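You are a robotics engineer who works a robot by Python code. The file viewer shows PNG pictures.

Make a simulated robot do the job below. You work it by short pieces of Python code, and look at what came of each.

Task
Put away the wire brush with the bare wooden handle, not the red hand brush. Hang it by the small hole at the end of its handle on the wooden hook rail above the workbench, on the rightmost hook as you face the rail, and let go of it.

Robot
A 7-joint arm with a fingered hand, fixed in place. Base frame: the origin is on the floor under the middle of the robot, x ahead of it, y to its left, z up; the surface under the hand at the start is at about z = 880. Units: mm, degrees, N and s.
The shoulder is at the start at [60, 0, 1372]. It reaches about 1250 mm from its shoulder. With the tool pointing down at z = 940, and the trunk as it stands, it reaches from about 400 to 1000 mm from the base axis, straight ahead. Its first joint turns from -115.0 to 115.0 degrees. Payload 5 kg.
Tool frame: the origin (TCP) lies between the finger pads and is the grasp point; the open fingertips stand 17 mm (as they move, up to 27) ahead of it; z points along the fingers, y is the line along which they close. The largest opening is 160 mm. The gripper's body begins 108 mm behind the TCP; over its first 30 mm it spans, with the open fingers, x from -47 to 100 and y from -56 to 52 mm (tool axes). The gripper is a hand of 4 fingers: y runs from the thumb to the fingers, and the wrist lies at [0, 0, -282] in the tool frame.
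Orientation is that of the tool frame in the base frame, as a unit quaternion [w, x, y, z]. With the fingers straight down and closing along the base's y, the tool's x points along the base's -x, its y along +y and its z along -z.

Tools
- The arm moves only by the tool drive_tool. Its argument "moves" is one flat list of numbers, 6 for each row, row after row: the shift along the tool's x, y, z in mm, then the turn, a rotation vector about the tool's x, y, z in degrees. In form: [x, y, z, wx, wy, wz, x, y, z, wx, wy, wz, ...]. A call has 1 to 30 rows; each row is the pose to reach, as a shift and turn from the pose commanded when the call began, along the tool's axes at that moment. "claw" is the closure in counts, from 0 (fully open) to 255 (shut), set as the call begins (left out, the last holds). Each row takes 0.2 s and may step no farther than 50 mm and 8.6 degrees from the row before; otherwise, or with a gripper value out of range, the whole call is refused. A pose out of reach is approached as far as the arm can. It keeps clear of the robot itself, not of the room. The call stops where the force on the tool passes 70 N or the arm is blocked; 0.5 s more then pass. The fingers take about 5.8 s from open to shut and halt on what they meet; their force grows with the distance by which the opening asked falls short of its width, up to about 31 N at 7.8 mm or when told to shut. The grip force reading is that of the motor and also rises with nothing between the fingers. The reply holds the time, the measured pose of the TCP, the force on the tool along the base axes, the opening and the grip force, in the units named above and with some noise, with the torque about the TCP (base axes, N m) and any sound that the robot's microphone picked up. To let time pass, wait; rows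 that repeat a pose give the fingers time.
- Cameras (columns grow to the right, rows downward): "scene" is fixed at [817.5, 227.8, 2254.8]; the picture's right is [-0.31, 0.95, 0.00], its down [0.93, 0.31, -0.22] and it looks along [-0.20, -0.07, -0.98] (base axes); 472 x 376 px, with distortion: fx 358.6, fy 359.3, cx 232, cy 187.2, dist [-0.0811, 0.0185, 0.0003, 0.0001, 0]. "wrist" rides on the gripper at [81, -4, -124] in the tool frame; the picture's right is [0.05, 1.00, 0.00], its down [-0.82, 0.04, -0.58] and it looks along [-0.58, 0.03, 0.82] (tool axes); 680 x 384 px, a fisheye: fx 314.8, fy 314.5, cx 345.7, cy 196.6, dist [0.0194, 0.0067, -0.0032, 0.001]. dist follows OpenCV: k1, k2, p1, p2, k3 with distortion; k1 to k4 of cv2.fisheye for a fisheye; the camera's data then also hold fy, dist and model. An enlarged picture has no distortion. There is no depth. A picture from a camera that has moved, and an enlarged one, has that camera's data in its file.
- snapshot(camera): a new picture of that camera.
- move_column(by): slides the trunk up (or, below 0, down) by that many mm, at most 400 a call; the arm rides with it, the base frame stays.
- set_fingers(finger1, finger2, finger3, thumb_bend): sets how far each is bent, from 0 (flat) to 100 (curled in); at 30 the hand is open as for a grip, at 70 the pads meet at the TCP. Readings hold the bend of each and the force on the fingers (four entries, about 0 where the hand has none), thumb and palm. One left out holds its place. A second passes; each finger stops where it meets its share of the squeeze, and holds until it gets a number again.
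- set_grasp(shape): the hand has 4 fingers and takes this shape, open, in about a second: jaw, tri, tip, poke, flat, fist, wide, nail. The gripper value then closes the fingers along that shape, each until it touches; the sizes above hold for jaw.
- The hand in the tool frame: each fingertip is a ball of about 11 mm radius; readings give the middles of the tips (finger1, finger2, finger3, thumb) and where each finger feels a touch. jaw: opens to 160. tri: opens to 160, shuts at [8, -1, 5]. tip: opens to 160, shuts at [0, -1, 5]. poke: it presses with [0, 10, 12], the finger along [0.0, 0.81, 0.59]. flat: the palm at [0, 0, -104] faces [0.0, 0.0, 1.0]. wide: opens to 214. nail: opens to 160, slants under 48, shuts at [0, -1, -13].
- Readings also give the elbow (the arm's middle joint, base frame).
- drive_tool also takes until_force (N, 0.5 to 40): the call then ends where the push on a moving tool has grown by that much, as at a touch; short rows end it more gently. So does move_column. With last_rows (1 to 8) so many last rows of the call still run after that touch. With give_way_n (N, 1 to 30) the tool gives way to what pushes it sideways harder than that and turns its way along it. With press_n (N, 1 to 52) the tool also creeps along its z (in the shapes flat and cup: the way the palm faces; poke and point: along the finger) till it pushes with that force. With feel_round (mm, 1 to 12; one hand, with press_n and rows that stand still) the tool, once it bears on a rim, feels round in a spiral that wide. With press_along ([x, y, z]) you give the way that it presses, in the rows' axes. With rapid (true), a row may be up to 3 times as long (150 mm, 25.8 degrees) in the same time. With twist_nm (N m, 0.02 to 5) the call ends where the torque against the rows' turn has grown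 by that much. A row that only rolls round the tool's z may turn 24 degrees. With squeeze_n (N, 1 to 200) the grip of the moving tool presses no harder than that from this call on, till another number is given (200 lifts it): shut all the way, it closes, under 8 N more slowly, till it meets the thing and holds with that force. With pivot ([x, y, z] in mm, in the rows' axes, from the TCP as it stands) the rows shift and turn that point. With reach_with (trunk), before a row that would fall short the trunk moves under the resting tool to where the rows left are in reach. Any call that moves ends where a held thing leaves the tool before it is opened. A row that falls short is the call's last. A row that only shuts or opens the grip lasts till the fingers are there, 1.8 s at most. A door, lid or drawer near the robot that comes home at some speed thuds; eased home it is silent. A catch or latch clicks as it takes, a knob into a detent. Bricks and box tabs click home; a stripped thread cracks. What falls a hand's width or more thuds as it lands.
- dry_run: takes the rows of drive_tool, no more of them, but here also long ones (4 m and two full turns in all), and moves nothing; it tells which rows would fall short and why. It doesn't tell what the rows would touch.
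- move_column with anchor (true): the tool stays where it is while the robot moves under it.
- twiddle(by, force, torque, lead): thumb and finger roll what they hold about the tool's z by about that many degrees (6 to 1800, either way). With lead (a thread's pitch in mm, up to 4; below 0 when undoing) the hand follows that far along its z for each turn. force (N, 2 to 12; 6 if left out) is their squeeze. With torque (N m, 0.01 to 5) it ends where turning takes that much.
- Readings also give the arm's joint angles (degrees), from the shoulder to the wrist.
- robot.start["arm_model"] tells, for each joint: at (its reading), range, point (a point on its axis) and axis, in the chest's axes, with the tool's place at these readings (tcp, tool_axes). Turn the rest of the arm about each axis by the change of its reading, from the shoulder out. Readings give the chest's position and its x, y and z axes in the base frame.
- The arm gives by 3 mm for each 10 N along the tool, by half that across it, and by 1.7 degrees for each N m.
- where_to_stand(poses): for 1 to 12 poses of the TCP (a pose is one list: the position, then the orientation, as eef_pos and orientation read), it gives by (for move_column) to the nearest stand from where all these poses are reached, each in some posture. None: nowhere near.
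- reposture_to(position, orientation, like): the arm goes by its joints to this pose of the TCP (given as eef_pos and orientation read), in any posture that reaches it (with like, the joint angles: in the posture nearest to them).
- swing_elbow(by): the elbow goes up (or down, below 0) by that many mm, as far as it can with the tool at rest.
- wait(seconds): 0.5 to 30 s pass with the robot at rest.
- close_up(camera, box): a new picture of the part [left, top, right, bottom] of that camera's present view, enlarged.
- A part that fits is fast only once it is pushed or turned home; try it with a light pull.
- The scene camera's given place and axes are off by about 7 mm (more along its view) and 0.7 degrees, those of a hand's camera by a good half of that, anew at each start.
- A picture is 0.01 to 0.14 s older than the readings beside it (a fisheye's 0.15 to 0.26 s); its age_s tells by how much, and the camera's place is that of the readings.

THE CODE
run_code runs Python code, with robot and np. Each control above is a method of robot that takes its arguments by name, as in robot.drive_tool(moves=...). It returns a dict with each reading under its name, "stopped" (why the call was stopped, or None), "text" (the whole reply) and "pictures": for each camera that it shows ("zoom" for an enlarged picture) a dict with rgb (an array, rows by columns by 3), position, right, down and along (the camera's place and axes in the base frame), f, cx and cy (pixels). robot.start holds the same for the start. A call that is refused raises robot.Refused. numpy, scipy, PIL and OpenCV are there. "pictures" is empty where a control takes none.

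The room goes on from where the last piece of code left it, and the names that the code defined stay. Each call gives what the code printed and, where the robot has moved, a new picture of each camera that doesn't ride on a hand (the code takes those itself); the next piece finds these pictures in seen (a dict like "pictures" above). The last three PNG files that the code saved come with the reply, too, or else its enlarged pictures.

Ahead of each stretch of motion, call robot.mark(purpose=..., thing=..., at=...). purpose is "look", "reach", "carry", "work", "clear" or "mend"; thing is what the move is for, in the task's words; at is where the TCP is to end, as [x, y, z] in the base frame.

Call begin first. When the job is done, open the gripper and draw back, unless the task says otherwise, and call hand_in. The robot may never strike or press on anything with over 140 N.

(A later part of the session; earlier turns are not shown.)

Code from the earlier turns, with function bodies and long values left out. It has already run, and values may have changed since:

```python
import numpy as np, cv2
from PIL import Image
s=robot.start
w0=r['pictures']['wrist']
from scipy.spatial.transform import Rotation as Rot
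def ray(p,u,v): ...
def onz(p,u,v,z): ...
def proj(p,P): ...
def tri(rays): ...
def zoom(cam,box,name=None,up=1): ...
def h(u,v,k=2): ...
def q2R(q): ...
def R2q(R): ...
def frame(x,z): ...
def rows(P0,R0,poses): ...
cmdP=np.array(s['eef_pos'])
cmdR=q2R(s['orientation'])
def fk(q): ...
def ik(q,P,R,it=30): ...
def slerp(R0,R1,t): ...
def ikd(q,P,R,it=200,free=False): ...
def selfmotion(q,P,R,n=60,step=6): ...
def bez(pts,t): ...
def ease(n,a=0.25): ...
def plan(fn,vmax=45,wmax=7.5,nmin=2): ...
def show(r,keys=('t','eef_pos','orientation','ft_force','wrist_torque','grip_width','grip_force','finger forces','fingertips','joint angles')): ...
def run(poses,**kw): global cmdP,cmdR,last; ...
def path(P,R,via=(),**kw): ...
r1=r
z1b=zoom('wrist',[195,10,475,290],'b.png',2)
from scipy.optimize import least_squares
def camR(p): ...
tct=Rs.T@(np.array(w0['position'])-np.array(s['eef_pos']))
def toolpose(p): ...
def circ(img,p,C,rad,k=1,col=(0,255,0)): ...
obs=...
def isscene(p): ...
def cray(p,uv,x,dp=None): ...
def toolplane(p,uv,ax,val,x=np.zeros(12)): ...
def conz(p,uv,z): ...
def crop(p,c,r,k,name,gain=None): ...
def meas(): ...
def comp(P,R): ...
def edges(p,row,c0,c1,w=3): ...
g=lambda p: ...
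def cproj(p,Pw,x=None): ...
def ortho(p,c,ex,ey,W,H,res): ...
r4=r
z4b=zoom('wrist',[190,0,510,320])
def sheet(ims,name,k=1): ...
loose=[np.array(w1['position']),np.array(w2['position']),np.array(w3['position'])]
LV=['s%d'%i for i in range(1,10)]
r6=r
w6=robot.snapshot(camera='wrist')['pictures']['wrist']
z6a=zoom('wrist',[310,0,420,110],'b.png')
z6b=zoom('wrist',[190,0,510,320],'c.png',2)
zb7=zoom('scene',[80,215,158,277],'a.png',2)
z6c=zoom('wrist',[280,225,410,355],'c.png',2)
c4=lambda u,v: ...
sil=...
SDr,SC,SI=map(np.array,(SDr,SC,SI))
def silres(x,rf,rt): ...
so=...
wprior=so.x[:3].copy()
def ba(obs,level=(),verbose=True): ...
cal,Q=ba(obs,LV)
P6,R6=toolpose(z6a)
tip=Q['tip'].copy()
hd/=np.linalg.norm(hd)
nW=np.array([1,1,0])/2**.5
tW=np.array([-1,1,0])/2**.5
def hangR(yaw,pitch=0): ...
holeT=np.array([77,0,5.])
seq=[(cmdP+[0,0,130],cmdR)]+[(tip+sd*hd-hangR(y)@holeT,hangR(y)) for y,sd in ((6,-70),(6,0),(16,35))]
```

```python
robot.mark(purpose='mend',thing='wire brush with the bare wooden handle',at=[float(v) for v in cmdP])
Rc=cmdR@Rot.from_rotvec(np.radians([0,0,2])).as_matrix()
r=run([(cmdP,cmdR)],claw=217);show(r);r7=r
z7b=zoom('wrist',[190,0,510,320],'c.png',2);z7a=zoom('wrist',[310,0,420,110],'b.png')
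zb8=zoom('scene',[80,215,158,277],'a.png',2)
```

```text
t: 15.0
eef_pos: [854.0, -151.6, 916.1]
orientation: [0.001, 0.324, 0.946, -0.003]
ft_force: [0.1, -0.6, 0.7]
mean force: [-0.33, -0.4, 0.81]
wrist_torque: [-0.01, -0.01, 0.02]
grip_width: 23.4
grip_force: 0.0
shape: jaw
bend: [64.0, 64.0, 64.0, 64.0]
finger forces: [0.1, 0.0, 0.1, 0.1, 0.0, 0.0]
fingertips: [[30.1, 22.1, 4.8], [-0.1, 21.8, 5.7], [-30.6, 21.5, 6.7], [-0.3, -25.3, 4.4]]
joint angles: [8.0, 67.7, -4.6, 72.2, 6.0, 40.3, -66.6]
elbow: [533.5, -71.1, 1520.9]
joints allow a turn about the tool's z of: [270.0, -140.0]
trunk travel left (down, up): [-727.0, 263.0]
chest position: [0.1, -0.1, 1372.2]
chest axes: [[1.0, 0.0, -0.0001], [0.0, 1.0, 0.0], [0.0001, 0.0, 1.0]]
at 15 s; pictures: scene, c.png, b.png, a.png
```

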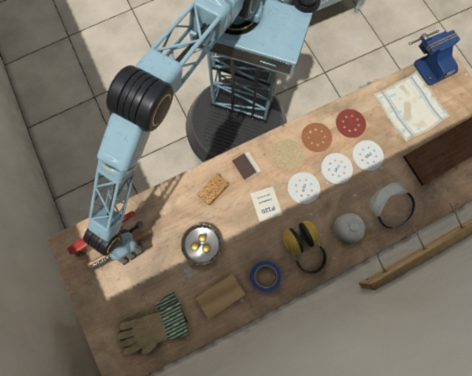

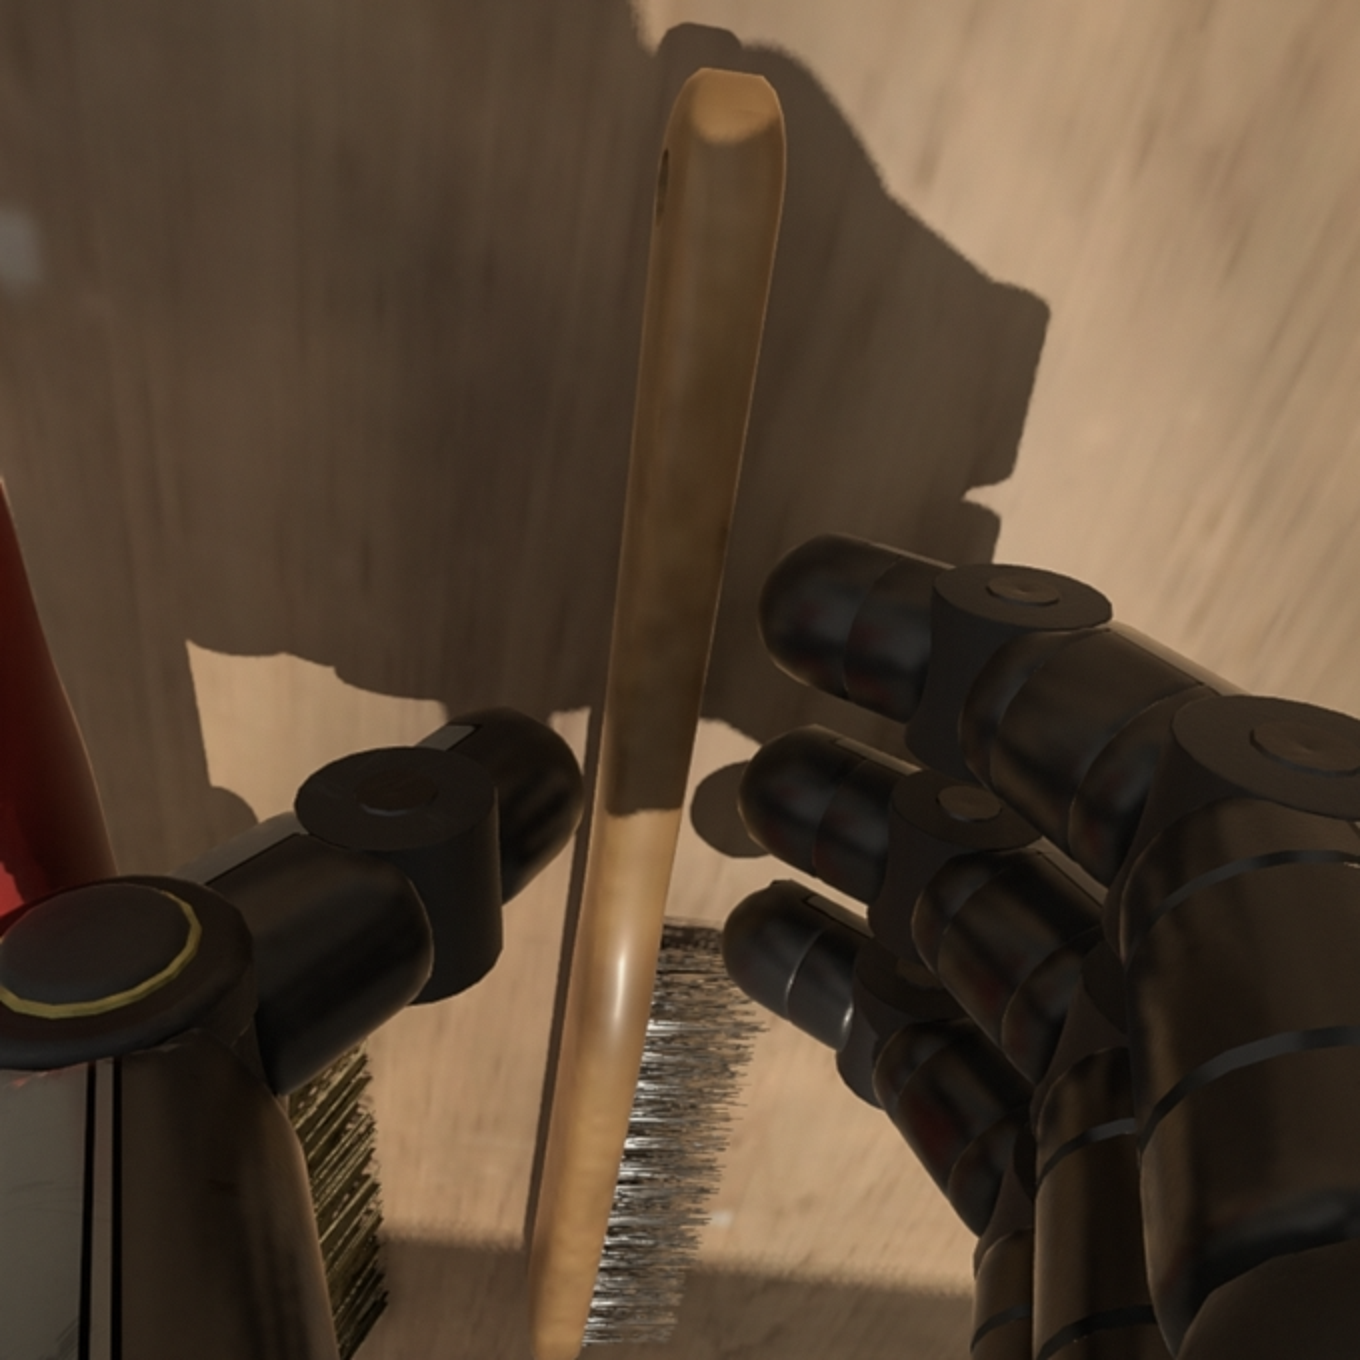

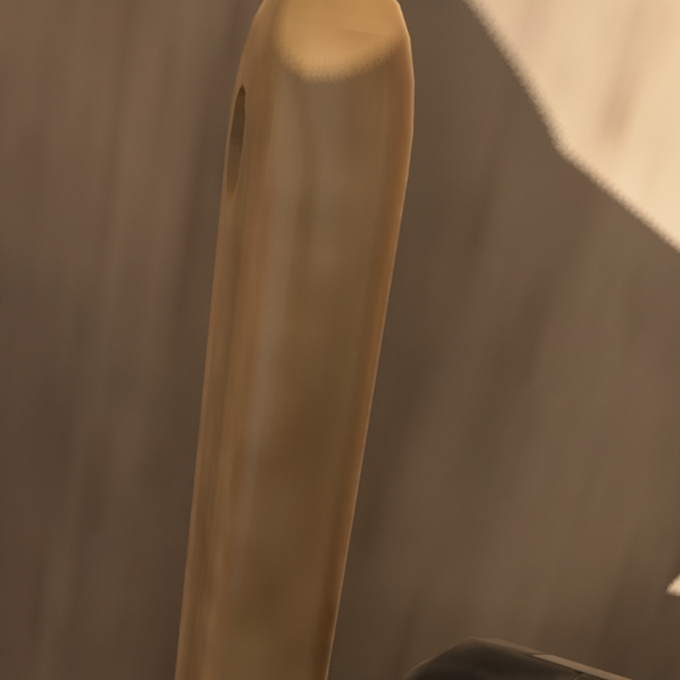

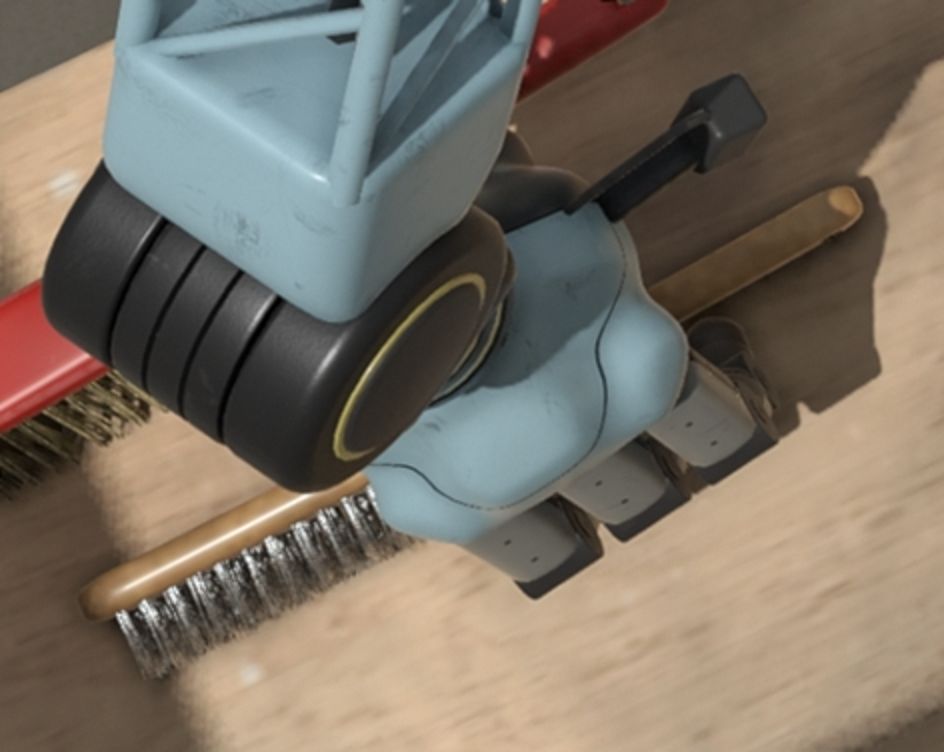

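```python
Pc=cmdP+cmdR@np.array([1.5,-2.0,15.2]);Rc=cmdR@Rot.from_rotvec(np.radians([2,0,4.7])).as_matrix()
robot.mark(purpose='reach',thing='wire brush with the bare wooden handle',at=[float(v) for v in Pc])
P0,R0=cmdP.copy(),cmdR.copy()
ps=[(P0+R0@np.array([1.5*a,-2.0*a,15.2*b]),slerp(R0,Rc,a)) for a,b in ((.5,.25),(.9,.6),(1,.87),(1,1))]
r=run(ps,until_force=6);show(r)
if not r['stopped'] and max(r['finger forces'])<1.0:
    r=run([(cmdP,cmdR)]*3,claw=255);show(r)
r8=r
z8b=zoom('wrist',[190,0,510,320],'c.png',2);z8a=zoom('wrist',[310,0,420,110],'b.png')
zb9=zoom('scene',[60,200,160,280],'a.png',2)
```

```text
t: 16.2
eef_pos: [853.4, -151.9, 901.4]
orientation: [-0.006, 0.362, 0.932, -0.02]
ft_force: [0.0, 0.8, 0.2]
wrist_torque: [-0.03, 0.0, 0.0]
grip_width: 23.5
grip_force: 0.1
shape: jaw
bend: [64.0, 64.0, 64.0, 64.0]
finger forces: [0.1, 0.0, 0.0, 0.0, 0.0, 0.0]
fingertips: [[30.1, 22.1, 4.8], [-0.1, 21.8, 5.7], [-30.6, 21.5, 6.7], [-0.3, -25.3, 4.4]]
joint angles: [6.2, 69.5, -6.9, 70.7, 6.7, 41.2, -61.2]
elbow: [538.5, -57.8, 1509.1]
joints allow a turn about the tool's z of: [260.0, -140.0]
trunk travel left (down, up): [-727.0, 263.0]
chest position: [0.0, -0.2, 1372.2]
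chest axes: [[1.0, 0.0, 0.0], [0.0, 1.0, 0.0], [0.0, 0.0, 1.0]]
t: 17.9
eef_pos: [853.4, -151.8, 901.5]
orientation: [-0.005, 0.362, 0.932, -0.019]
ft_force: [0.3, -0.6, 0.7]
mean force: [0.23, 0.06, 0.43]
wrist_torque: [0.03, 0.0, 0.0]
grip_width: 9.0
grip_force: 31.1
shape: jaw
bend: [68.0, 68.0, 68.0, 67.0]
finger forces: [9.1, 10.2, 10.1, 0.0, 29.2, 0.0]
fingertips: [[29.9, 13.3, 5.9], [0.6, 13.8, 6.3], [-29.9, 14.4, 6.0], [-0.2, -16.8, 3.7]]
touch: [[30.6, 6.0, 6.2], [-0.6, 6.0, 5.5], [-30.1, 6.0, 6.2], [-0.1, -8.5, 3.9]]
joint angles: [6.3, 69.5, -6.8, 70.8, 6.7, 41.1, -61.3]
elbow: [535.2, -56.1, 1505.9]
joints allow a turn about the tool's z of: [260.0, -140.0]
trunk travel left (down, up): [-727.0, 263.0]
chest position: [0.1, -0.0, 1372.2]
chest axes: [[1.0, 0.0, -0.0001], [0.0, 1.0, 0.0], [0.0001, 0.0, 1.0]]
at 18 s; pictures: scene, c.png, b.png, a.png
```

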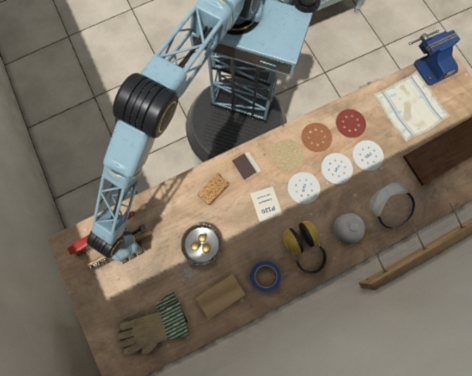

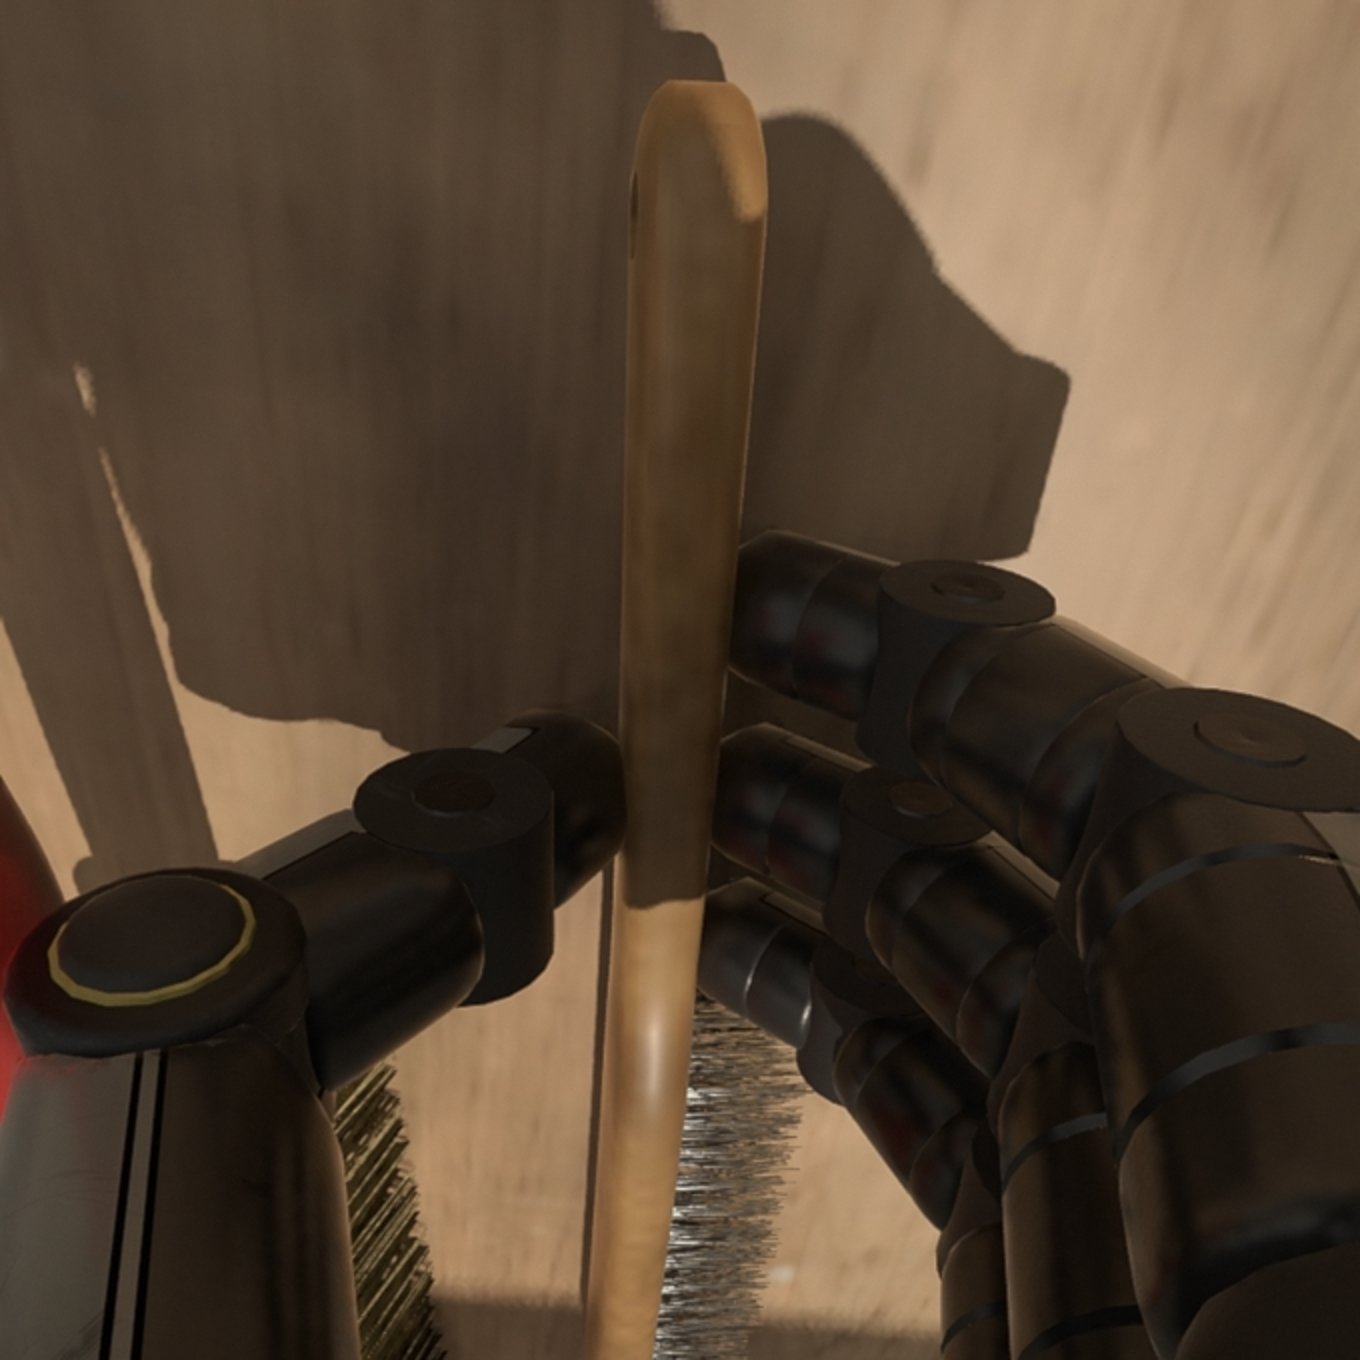

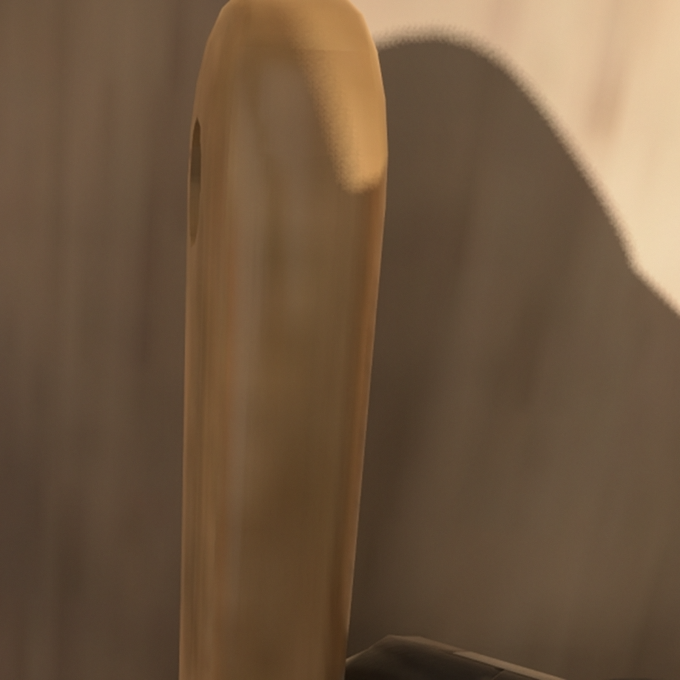

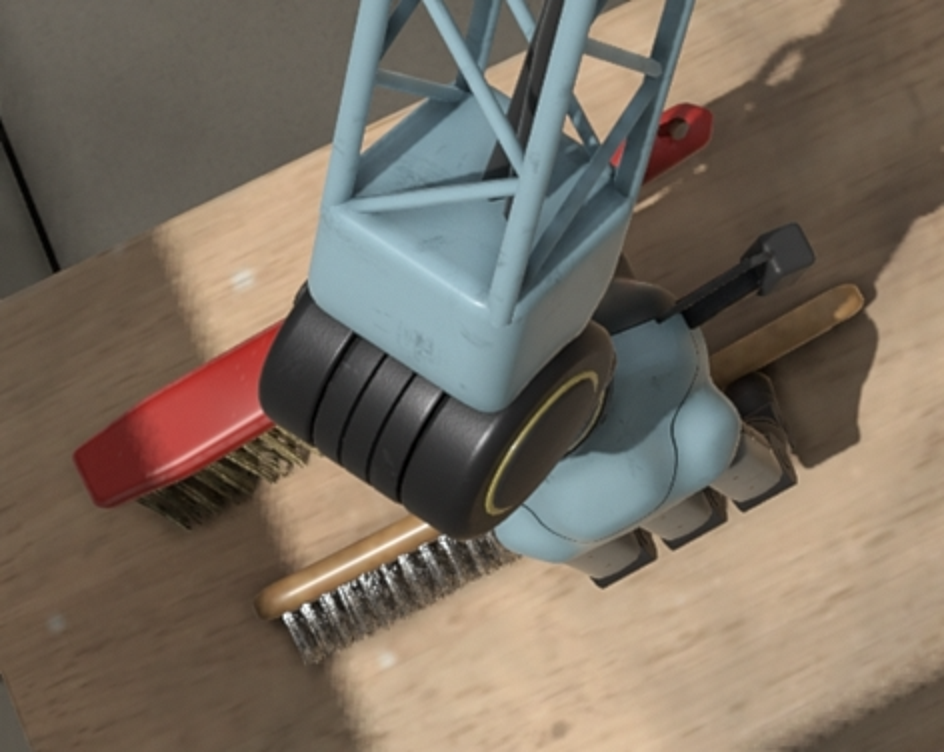

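```python
print('hole L face',toolplane(z8a,(195,182),2,4.5,cal),'R edge',toolplane(z8a,(386,191),2,-1,cal))
holeT=np.array([75.5,0,4.5])
R1=hangR(6);P1=tip-70*hd-R1@holeT
P0,R0=cmdP.copy(),cmdR.copy()
def sm(t): t=np.clip(t,0,1);return t*t*(3-2*t)
def fn(t): return bez([P0,P0+[0,0,270]+10*nW,P1-260*tW-70*nW,P1],t),slerp(R0,R1,sm((t-0.06)/0.88))
ps=plan(fn,vmax=42,wmax=6);print(len(ps))
q=np.array(r8['joint angles'])
for P,R in ps:
    q,e=ik(q,P,R);print(P.round(0),'tip',(P-182*R[:,0]).round(0),'wall gap',round(Q['cornTopWall']@nW-P@nW),q.round(0))
print(robot.dry_run(moves=rows(cmdP,cmdR,ps))['text'])
```

```text
hole L face [76.07 -7.77  4.5 ] R edge [76.63  6.63 -1.  ]
27
[ 851. -152.  905.] tip [ 985. -276.  905.] wall gap 455 [  6.  69.  -7.  71.   7.  41. -61.]
[ 851. -151.  919.] tip [ 985. -275.  919.] wall gap 454 [  6.  68.  -7.  72.   7.  42. -61.]
[ 851. -148.  941.] tip [ 985. -271.  942.] wall gap 452 [  6.  66.  -7.  73.   7.  43. -61.]
[ 849. -140.  970.] tip [ 983. -264.  970.] wall gap 448 [  5.  63.  -7.  74.   7.  44. -61.]
[ 846. -127. 1003.] tip [ 979. -252.  997.] wall gap 441 [  5.  61.  -7.  75.   7.  48. -60.]
[ 841. -108. 1037.] tip [ 972. -233. 1020.] wall gap 431 [  5.  58.  -6.  74.   8.  53. -60.]
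[ 834.  -83. 1068.] tip [ 962. -209. 1037.] wall gap 418 [  5.  57.  -5.  73.   9.  60. -59.]
[ 825.  -55. 1096.] tip [ 948. -180. 1047.] wall gap 405 [  5.  56.  -3.  71.  11.  67. -58.]
[ 816.  -27. 1119.] tip [ 933. -150. 1053.] wall gap 391 [  6.  56.  -1.  69.  13.  74. -56.]
[ 807.    2. 1139.] tip [ 916. -118. 1056.] wall gap 378 [  6.  57.   0.  67.  15.  80. -55.]
[ 797.   30. 1156.] tip [ 897.  -85. 1058.] wall gap 364 [  6.  57.   2.  66.  18.  85. -53.]
[ 787.   60. 1172.] tip [ 877.  -50. 1058.] wall gap 351 [  6.  58.   3.  65.  21.  89. -51.]
[ 776.   90. 1186.] tip [ 856.  -13. 1058.] wall gap 337 [  6.  58.   5.  64.  24.  93. -48.]
[ 765.  121. 1198.] tip [ 833.   26. 1059.] wall gap 323 [  6.  59.   7.  64.  27.  96. -46.]
[ 753.  153. 1210.] tip [ 809.   67. 1060.] wall gap 309 [  6.  59.   9.  65.  31.  98. -44.]
[ 740.  187. 1221.] tip [ 783.  111. 1061.] wall gap 294 [  5.  60.  11.  66.  34.  99. -42.]
[ 726.  223. 1231.] tip [ 756.  158. 1064.] wall gap 278 [  5.  60.  13.  68.  38.  99. -40.]
[ 711.  260. 1240.] tip [ 728.  205. 1068.] wall gap 263 [  4.  61.  15.  71.  42.  99. -38.]
[ 695.  297. 1248.] tip [ 701.  253. 1072.] wall gap 248 [  4.  61.  17.  73.  46.  98. -37.]
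[ 679.  334. 1255.] tip [ 675.  299. 1076.] wall gap 233 [  3.  61.  19.  75.  49.  97. -37.]
[ 662.  371. 1260.] tip [ 650.  343. 1081.] wall gap 219 [  1.  61.  21.  78.  52.  95. -37.]
[ 645.  407. 1264.] tip [ 628.  383. 1084.] wall gap 205 [ -0.  61.  23.  80.  55.  93. -37.]
[ 630.  438. 1266.] tip [ 610.  417. 1087.] wall gap 194 [ -2.  61.  24.  81.  57.  91. -37.]
[ 616.  465. 1268.] tip [ 595.  444. 1088.] wall gap 185 [ -3.  61.  25.  82.  58.  89. -37.]
[ 605.  484. 1268.] tip [ 585.  464. 1089.] wall gap 179 [ -4.  61.  25.  83.  59.  87. -37.]
[ 598.  496. 1268.] tip [ 578.  476. 1089.] wall gap 175 [ -5.  61.  25.  83.  59.  86. -37.]
[ 596.  501. 1268.] tip [ 576.  480. 1089.] wall gap 174 [ -5.  61.  26.  84.  60.  86. -38.]
every row is in reach
fingertips at the last pose, as now bent (base frame): [[606.0, 517.0, 1296.0], [603.0, 514.0, 1266.0], [599.0, 511.0, 1237.0], [580.0, 493.0, 1271.0]]
at 18 s; pictures: scene
```

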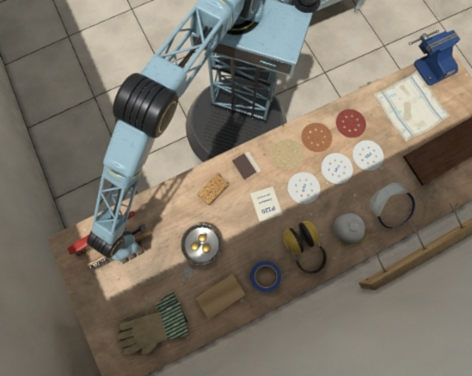

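```python
robot.mark(purpose='carry',thing='wire brush with the bare wooden handle',at=[float(v) for v in P1])
r=run(ps);r=robot.wait(seconds=0.5);show(r);r9=r
w9=robot.snapshot(camera='wrist')['pictures']['wrist']
Image.fromarray(w9['rgb']).resize((1360,768),Image.BICUBIC).save('a.png')
z9a=zoom('wrist',[310,0,420,110]);z9b=zoom('wrist',[470,0,630,160]);sheet([z9a['rgb'],z9b['rgb']],'b.png')
zh9=zoom('scene',[325,205,425,285],'c.png',3)
```

```text
t: 24.3
eef_pos: [594.9, 501.6, 1269.4]
orientation: [0.653, -0.355, -0.621, -0.248]
ft_force: [-0.3, 0.4, -1.6]
mean force: [0.0, -0.08, -1.64]
wrist_torque: [0.01, -0.01, 0.01]
grip_width: 9.0
grip_force: 31.1
shape: jaw
bend: [68.0, 68.0, 68.0, 67.0]
finger forces: [9.4, 10.3, 10.0, 0.0, 29.2, 0.1]
fingertips: [[29.9, 13.3, 5.9], [0.6, 13.8, 6.3], [-29.9, 14.4, 6.0], [-0.2, -16.8, 3.7]]
touch: [[30.2, 6.5, 5.7], [-0.3, 6.3, 6.4], [-30.8, 5.5, 5.9], [0.1, -8.0, 4.0]]
joint angles: [-5.9, 60.2, 24.6, 83.6, 60.1, 86.4, -37.9]
elbow: [507.0, 62.6, 1585.6]
trunk travel left (down, up): [-727.0, 263.0]
chest position: [0.8, 0.3, 1371.3]
chest axes: [[1.0, 0.0001, -0.0002], [-0.0001, 1.0, -0.0002], [0.0002, 0.0002, 1.0]]
at 24 s; pictures: scene, a.png, b.png, c.png
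```

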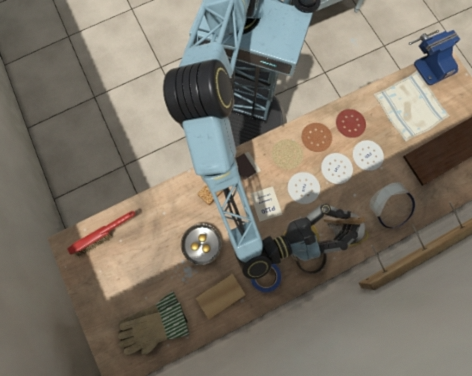

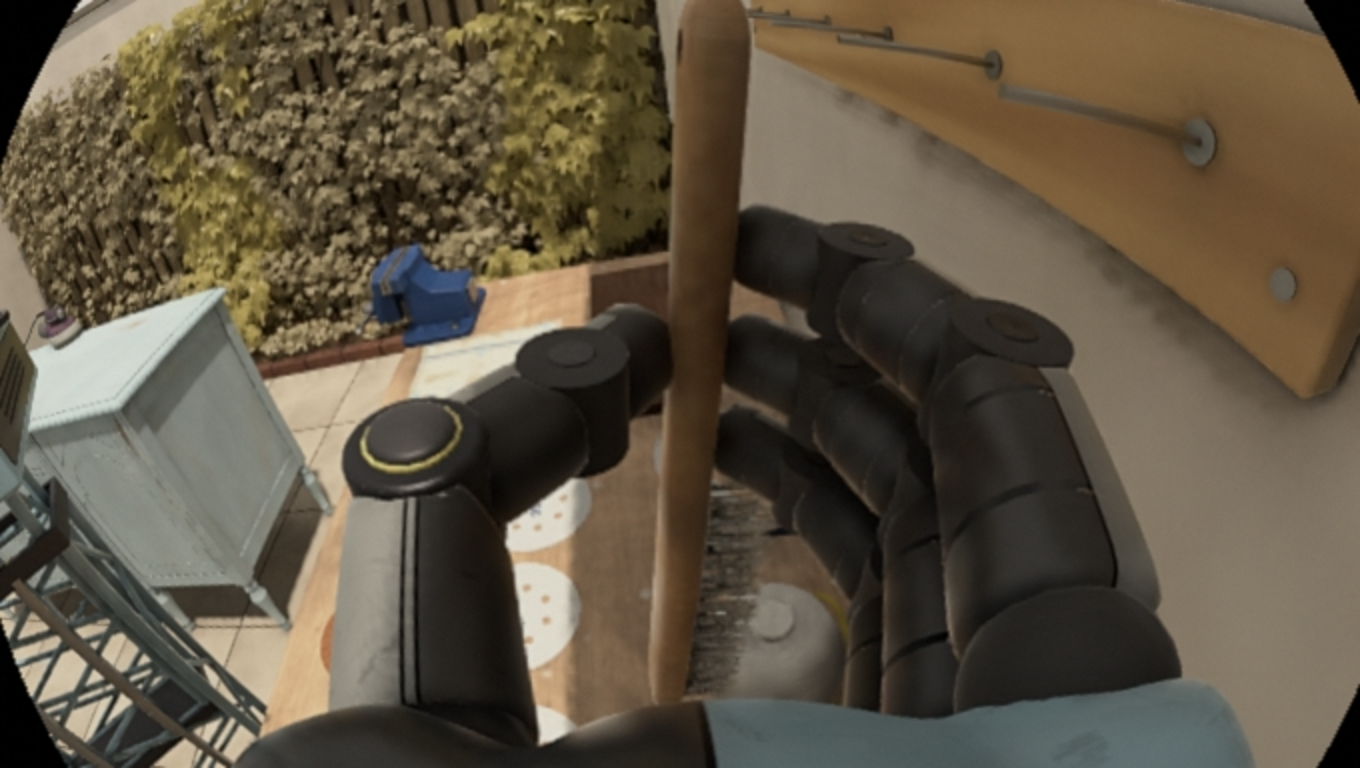

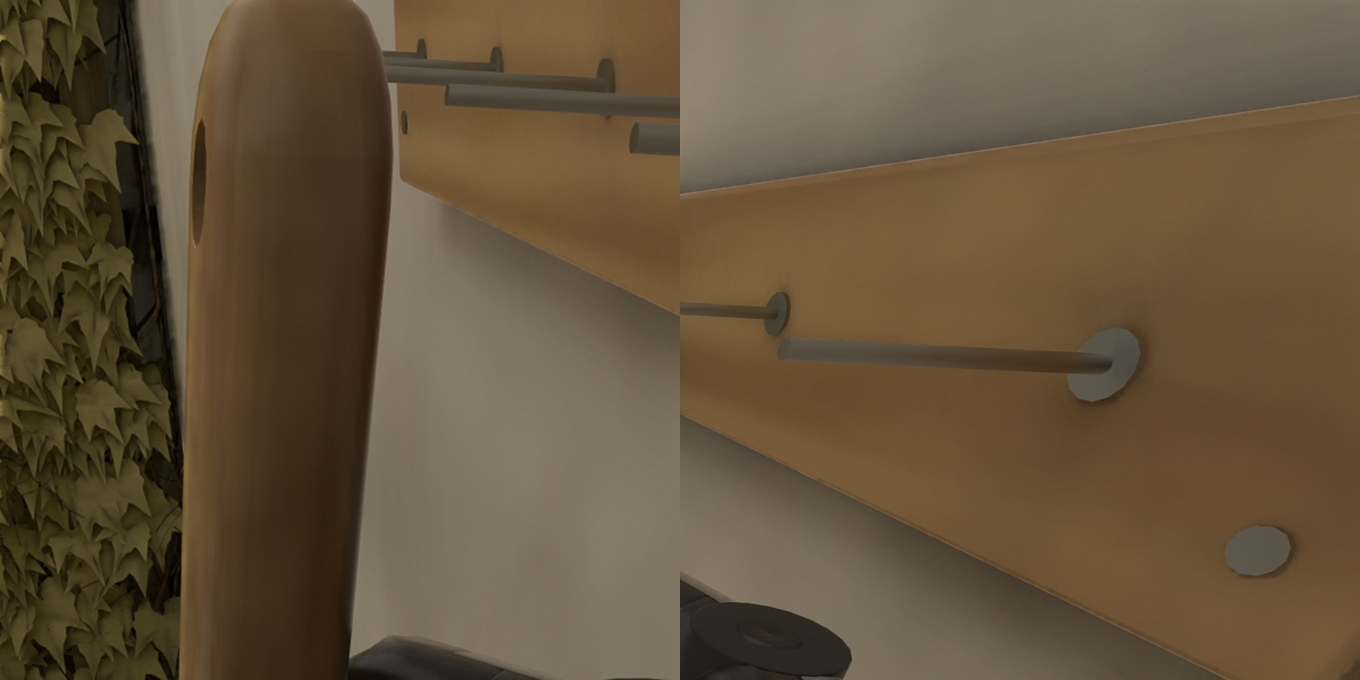

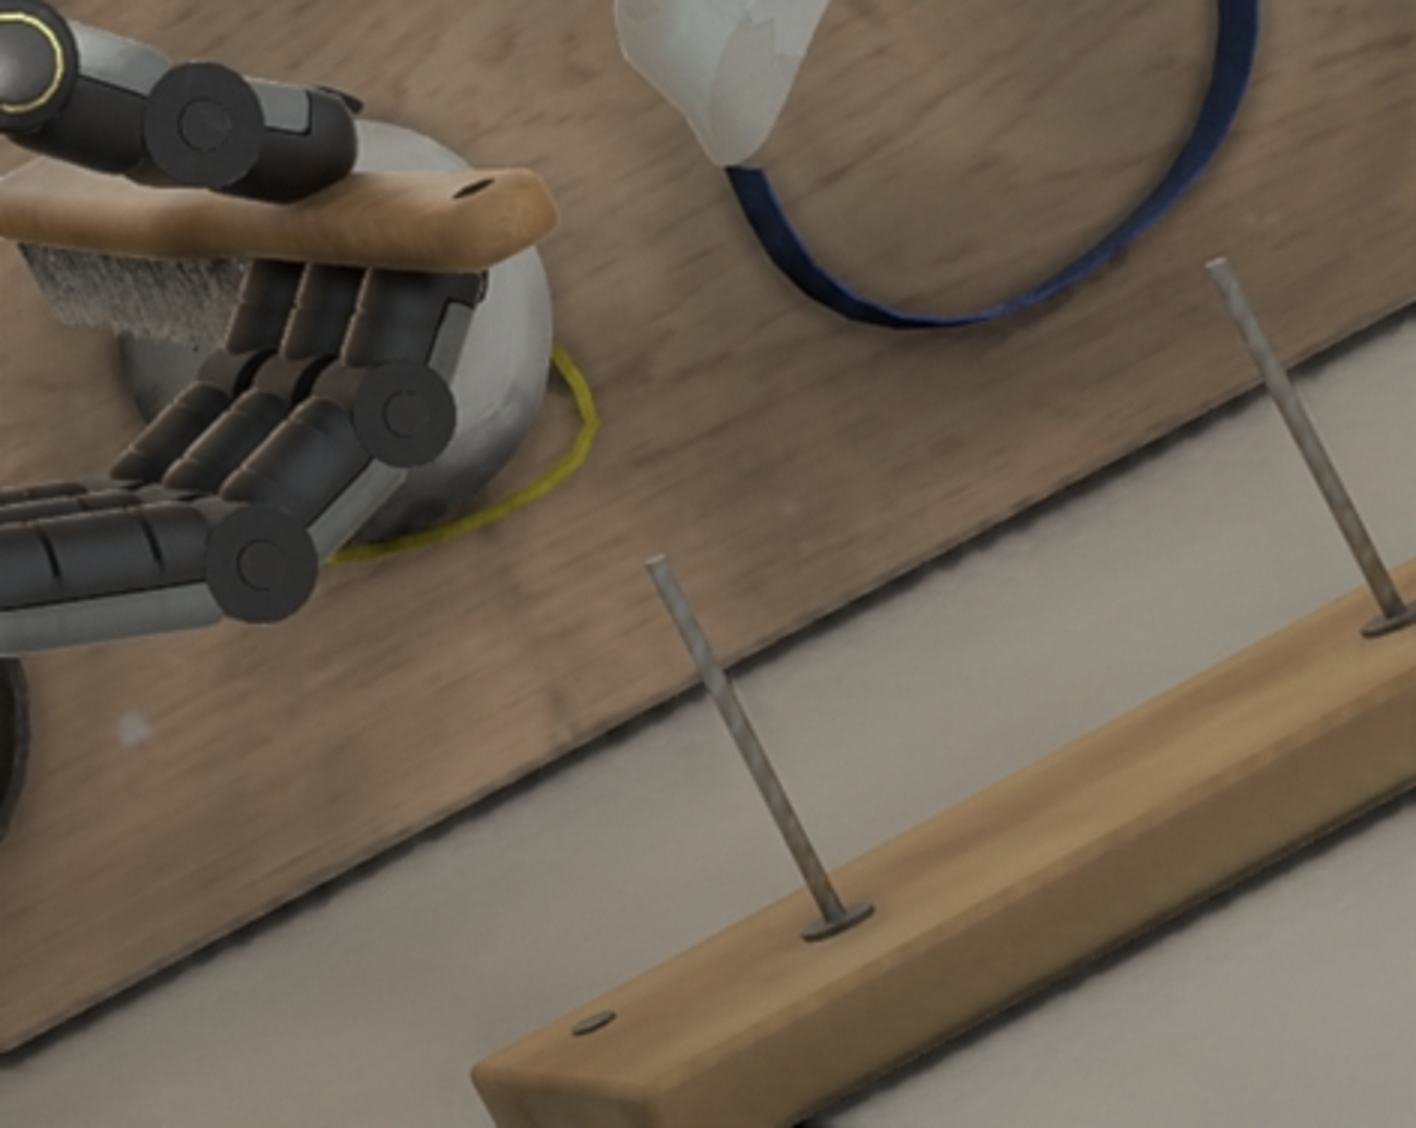

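```python
h3=lambda u,v:h(u,v,3)
obs['tip']=obs['tip'][:2]+[(zh9,h3(656,561)),(z9b,(787-680,349))]
obs['base']=obs['base'][:2]+[(zh9,h3(837,919)),(z9b,(1103-680,364))]
obs['screw']=obs['screw'][:2]+[(z9b,(1257-680,550))]
obs['hb9']=[(zh9,h3(474,188.5)),(z9a,(199.5,184))]
cal,Q=ba(obs,LV)
P9,R9=toolpose(z9a)
T9={k:tri([cray(p,uv,cal) for p,uv in obs[k][-2:]]) for k in('tip','base','hb9')}
for k,(P,e) in T9.items(): print(k,P,e,R9.T@(P-P9),R9.T@(Q[k]-P9))
hd=Q['base']-Q['tip'];hd/=np.linalg.norm(hd);print('hd',hd,R9.T@hd)
v=Q['hb9']-Q['tip'];print('hole rel. hook axis',hangR(0).T@v)
zh9b=zoom('scene',[330,195,392,257],'a.png',3)
```

```text
cost 11.601601201535484 cal [  4.98  -2.16 -10.5   -0.45  -0.16   0.11  -0.74   3.34  -6.49   0.3
   0.25   0.16] 
sd [0.72 0.93 0.71 0.1  0.1  0.09 3.73 3.78 2.21 0.17 0.18 0.11]
[[ 344.6   471.8  1584.7     0.02    0.04    0.04    0.     -0.01   -0.03]
 [ 821.3  -147.9  1133.6    -0.47    2.28    0.85    0.06   -0.07   -0.05]
 [ 841.6  -152.4  1029.3    -0.23    0.27    3.31   -0.04    0.01    0.11]
 [ 787.   -108.9  1030.4    -0.1     0.01   -0.11    0.01    0.     -0.01]
 [ 788.3  -104.7  1039.7     0.13   -0.04    0.02    0.01   -0.02    0.03]
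 [ 680.4   412.1  1352.5    -0.04   -0.07   -0.01   -0.      0.      0.  ]]
hole [ 848.91 -153.18  920.73] [1.03 0.98 1.32]
s1 [ 856.62 -193.76  881.32] [1.02 1.   0.99]
s2 [ 862.39 -342.4   881.33] [1.17 1.25 0.99]
s3 [ 986.58 -224.6   881.29] [1.18 0.95 0.98]
s4 [1015.85 -357.7   881.4 ] [1.35 1.17 0.99]
tip [ 651.83  561.73 1331.48] [0.79 1.12 0.67]
base [ 703.68  613.8  1319.75] [0.94 1.23 0.7 ]
screw [ 734.17  584.28 1294.27] [1.03 1.2  0.75]
cornBot [ 749.04  572.65 1270.41] [1.09 1.18 0.98]
cornTop [ 748.98  572.62 1358.26] [1.13 1.17 0.86]
cornTopWall [ 760.17  583.83 1358.13] [1.16 1.2  0.88]
s6 [1020.66  -26.67  881.25] [1.18 0.97 0.99]
s7 [921.61  38.34 881.4 ] [1.02 1.   0.98]
s8 [853.71  58.98 881.35] [0.94 1.01 0.98]
s9 [917.63  98.56 881.32] [1.02 1.1  0.98]
hole4 [ 796.25 -106.4   918.96] [0.96 0.89 3.29]
hb9 [ 597.27  508.14 1345.1 ] [0.82 1.1  0.74]
tip [ 651.81  561.83 1331.5 ] [0.1, 0.1] [74.44 69.9  10.58] [74.41 69.86 10.49]
base [ 703.68  613.82 1319.74] [0.02, 0.02] [ 74.51 143.86  18.39] [ 74.53 143.85  18.37]
hb9 [ 597.3   508.15 1345.11] [0.05, 0.05] [75.7  -7.43  3.09] [75.68 -7.46  3.09]
hd [ 0.7   0.7  -0.16] [0.   0.99 0.11]
hole rel. hook axis [  1.38 -77.67   0.85]
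at 24 s; pictures: a.png
```

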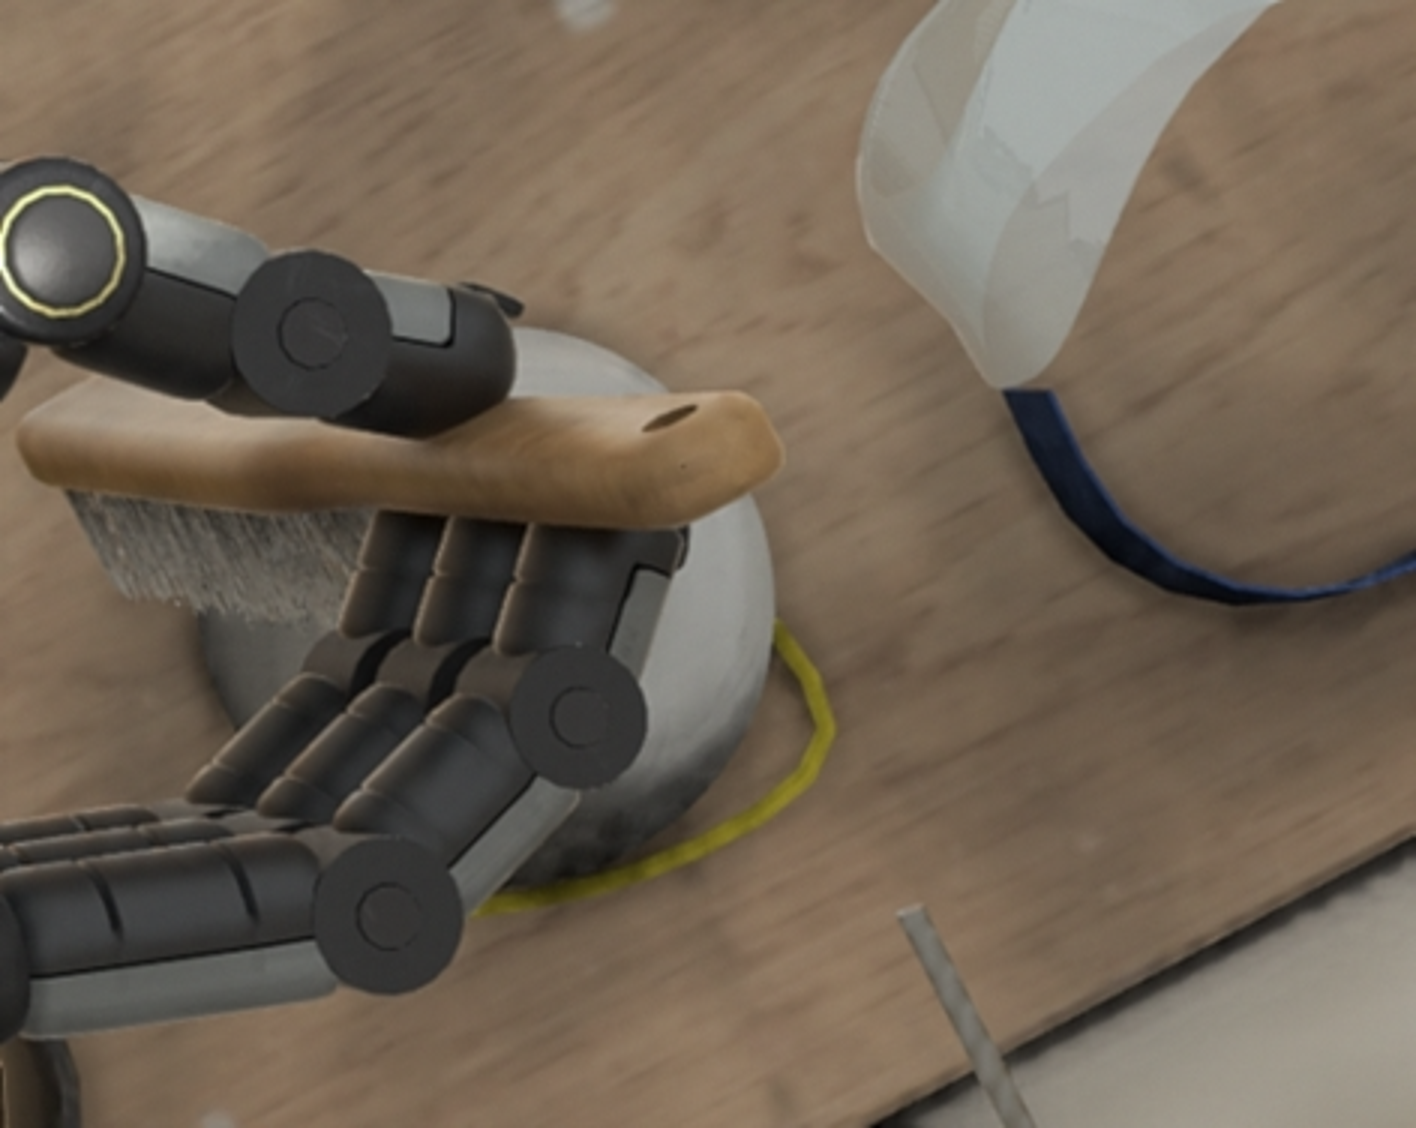

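```python
hbT=R9.T@(Q['hb9']-P9);tip=Q['tip'].copy()
for roll in (0,3,6,9,12):
    ew=np.array([0,-np.sin(np.radians(roll)),np.cos(np.radians(roll))]);ex=np.array([1,0.012,0])
    a=np.linspace(0,2*np.pi,72,endpoint=False);Pw=P9+(hbT+4.25*(np.outer(np.cos(a),ex)+np.outer(np.sin(a),ew)))@R9.T
    qq=cproj(zh9b,Pw)*3;ev,V=np.linalg.eigh(np.cov(qq.T));qw=cproj(z9a,Pw);evw=np.linalg.eigvalsh(np.cov(qw.T))
    print(roll,np.sqrt(8*ev),np.degrees(np.arctan(V[1,1]/V[0,1])).round(1),np.sqrt(8*evw))
print('seen',np.degrees(np.arctan(-26/54)))
Pc=cmdP+(tip-21.5*hd-Q['hb9'])
robot.mark(purpose='carry',thing='wire brush with the bare wooden handle',at=[float(v) for v in Pc])
r=run(path(Pc,cmdR,vmax=14));r=robot.wait(seconds=0.5);show(r);r10=r
z10a=zoom('wrist',[310,0,420,110],'a.png',2)
zh10=zoom('scene',[340,215,402,277],'b.png',3)
```

```text
0 [ 9.89 63.08] -17.4 [  0.6  129.41]
3 [11.15 62.89] -20.1 [  5.19 129.42]
6 [12.39 62.69] -22.8 [ 10.96 129.42]
9 [13.6  62.49] -25.6 [ 16.7  129.42]
12 [14.78 62.28] -28.5 [ 22.39 129.43]
seen -25.709953780811265
t: 26.2
eef_pos: [635.6, 539.8, 1257.7]
orientation: [0.653, -0.355, -0.621, -0.249]
ft_force: [-0.4, -0.3, -1.3]
mean force: [-0.05, 0.4, -1.16]
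wrist_torque: [0.0, 0.0, 0.0]
grip_width: 9.0
grip_force: 30.8
shape: jaw
bend: [68.0, 68.0, 68.0, 67.0]
finger forces: [9.3, 10.2, 10.1, 0.0, 29.3, 0.0]
fingertips: [[29.9, 13.3, 5.9], [0.6, 13.8, 6.3], [-29.9, 14.4, 6.0], [-0.2, -16.8, 3.7]]
touch: [[30.5, 6.2, 6.6], [0.1, 5.7, 5.7], [-30.4, 5.7, 6.8], [0.4, -7.4, 3.7]]
joint angles: [-9.2, 65.6, 24.9, 72.3, 59.7, 87.5, -32.5]
elbow: [519.8, 91.5, 1539.7]
trunk travel left (down, up): [-727.0, 263.0]
chest position: [0.8, 0.3, 1371.3]
chest axes: [[1.0, 0.0, -0.0002], [0.0, 1.0, -0.0002], [0.0002, 0.0002, 1.0]]
at 26 s; pictures: scene, a.png, b.png
```

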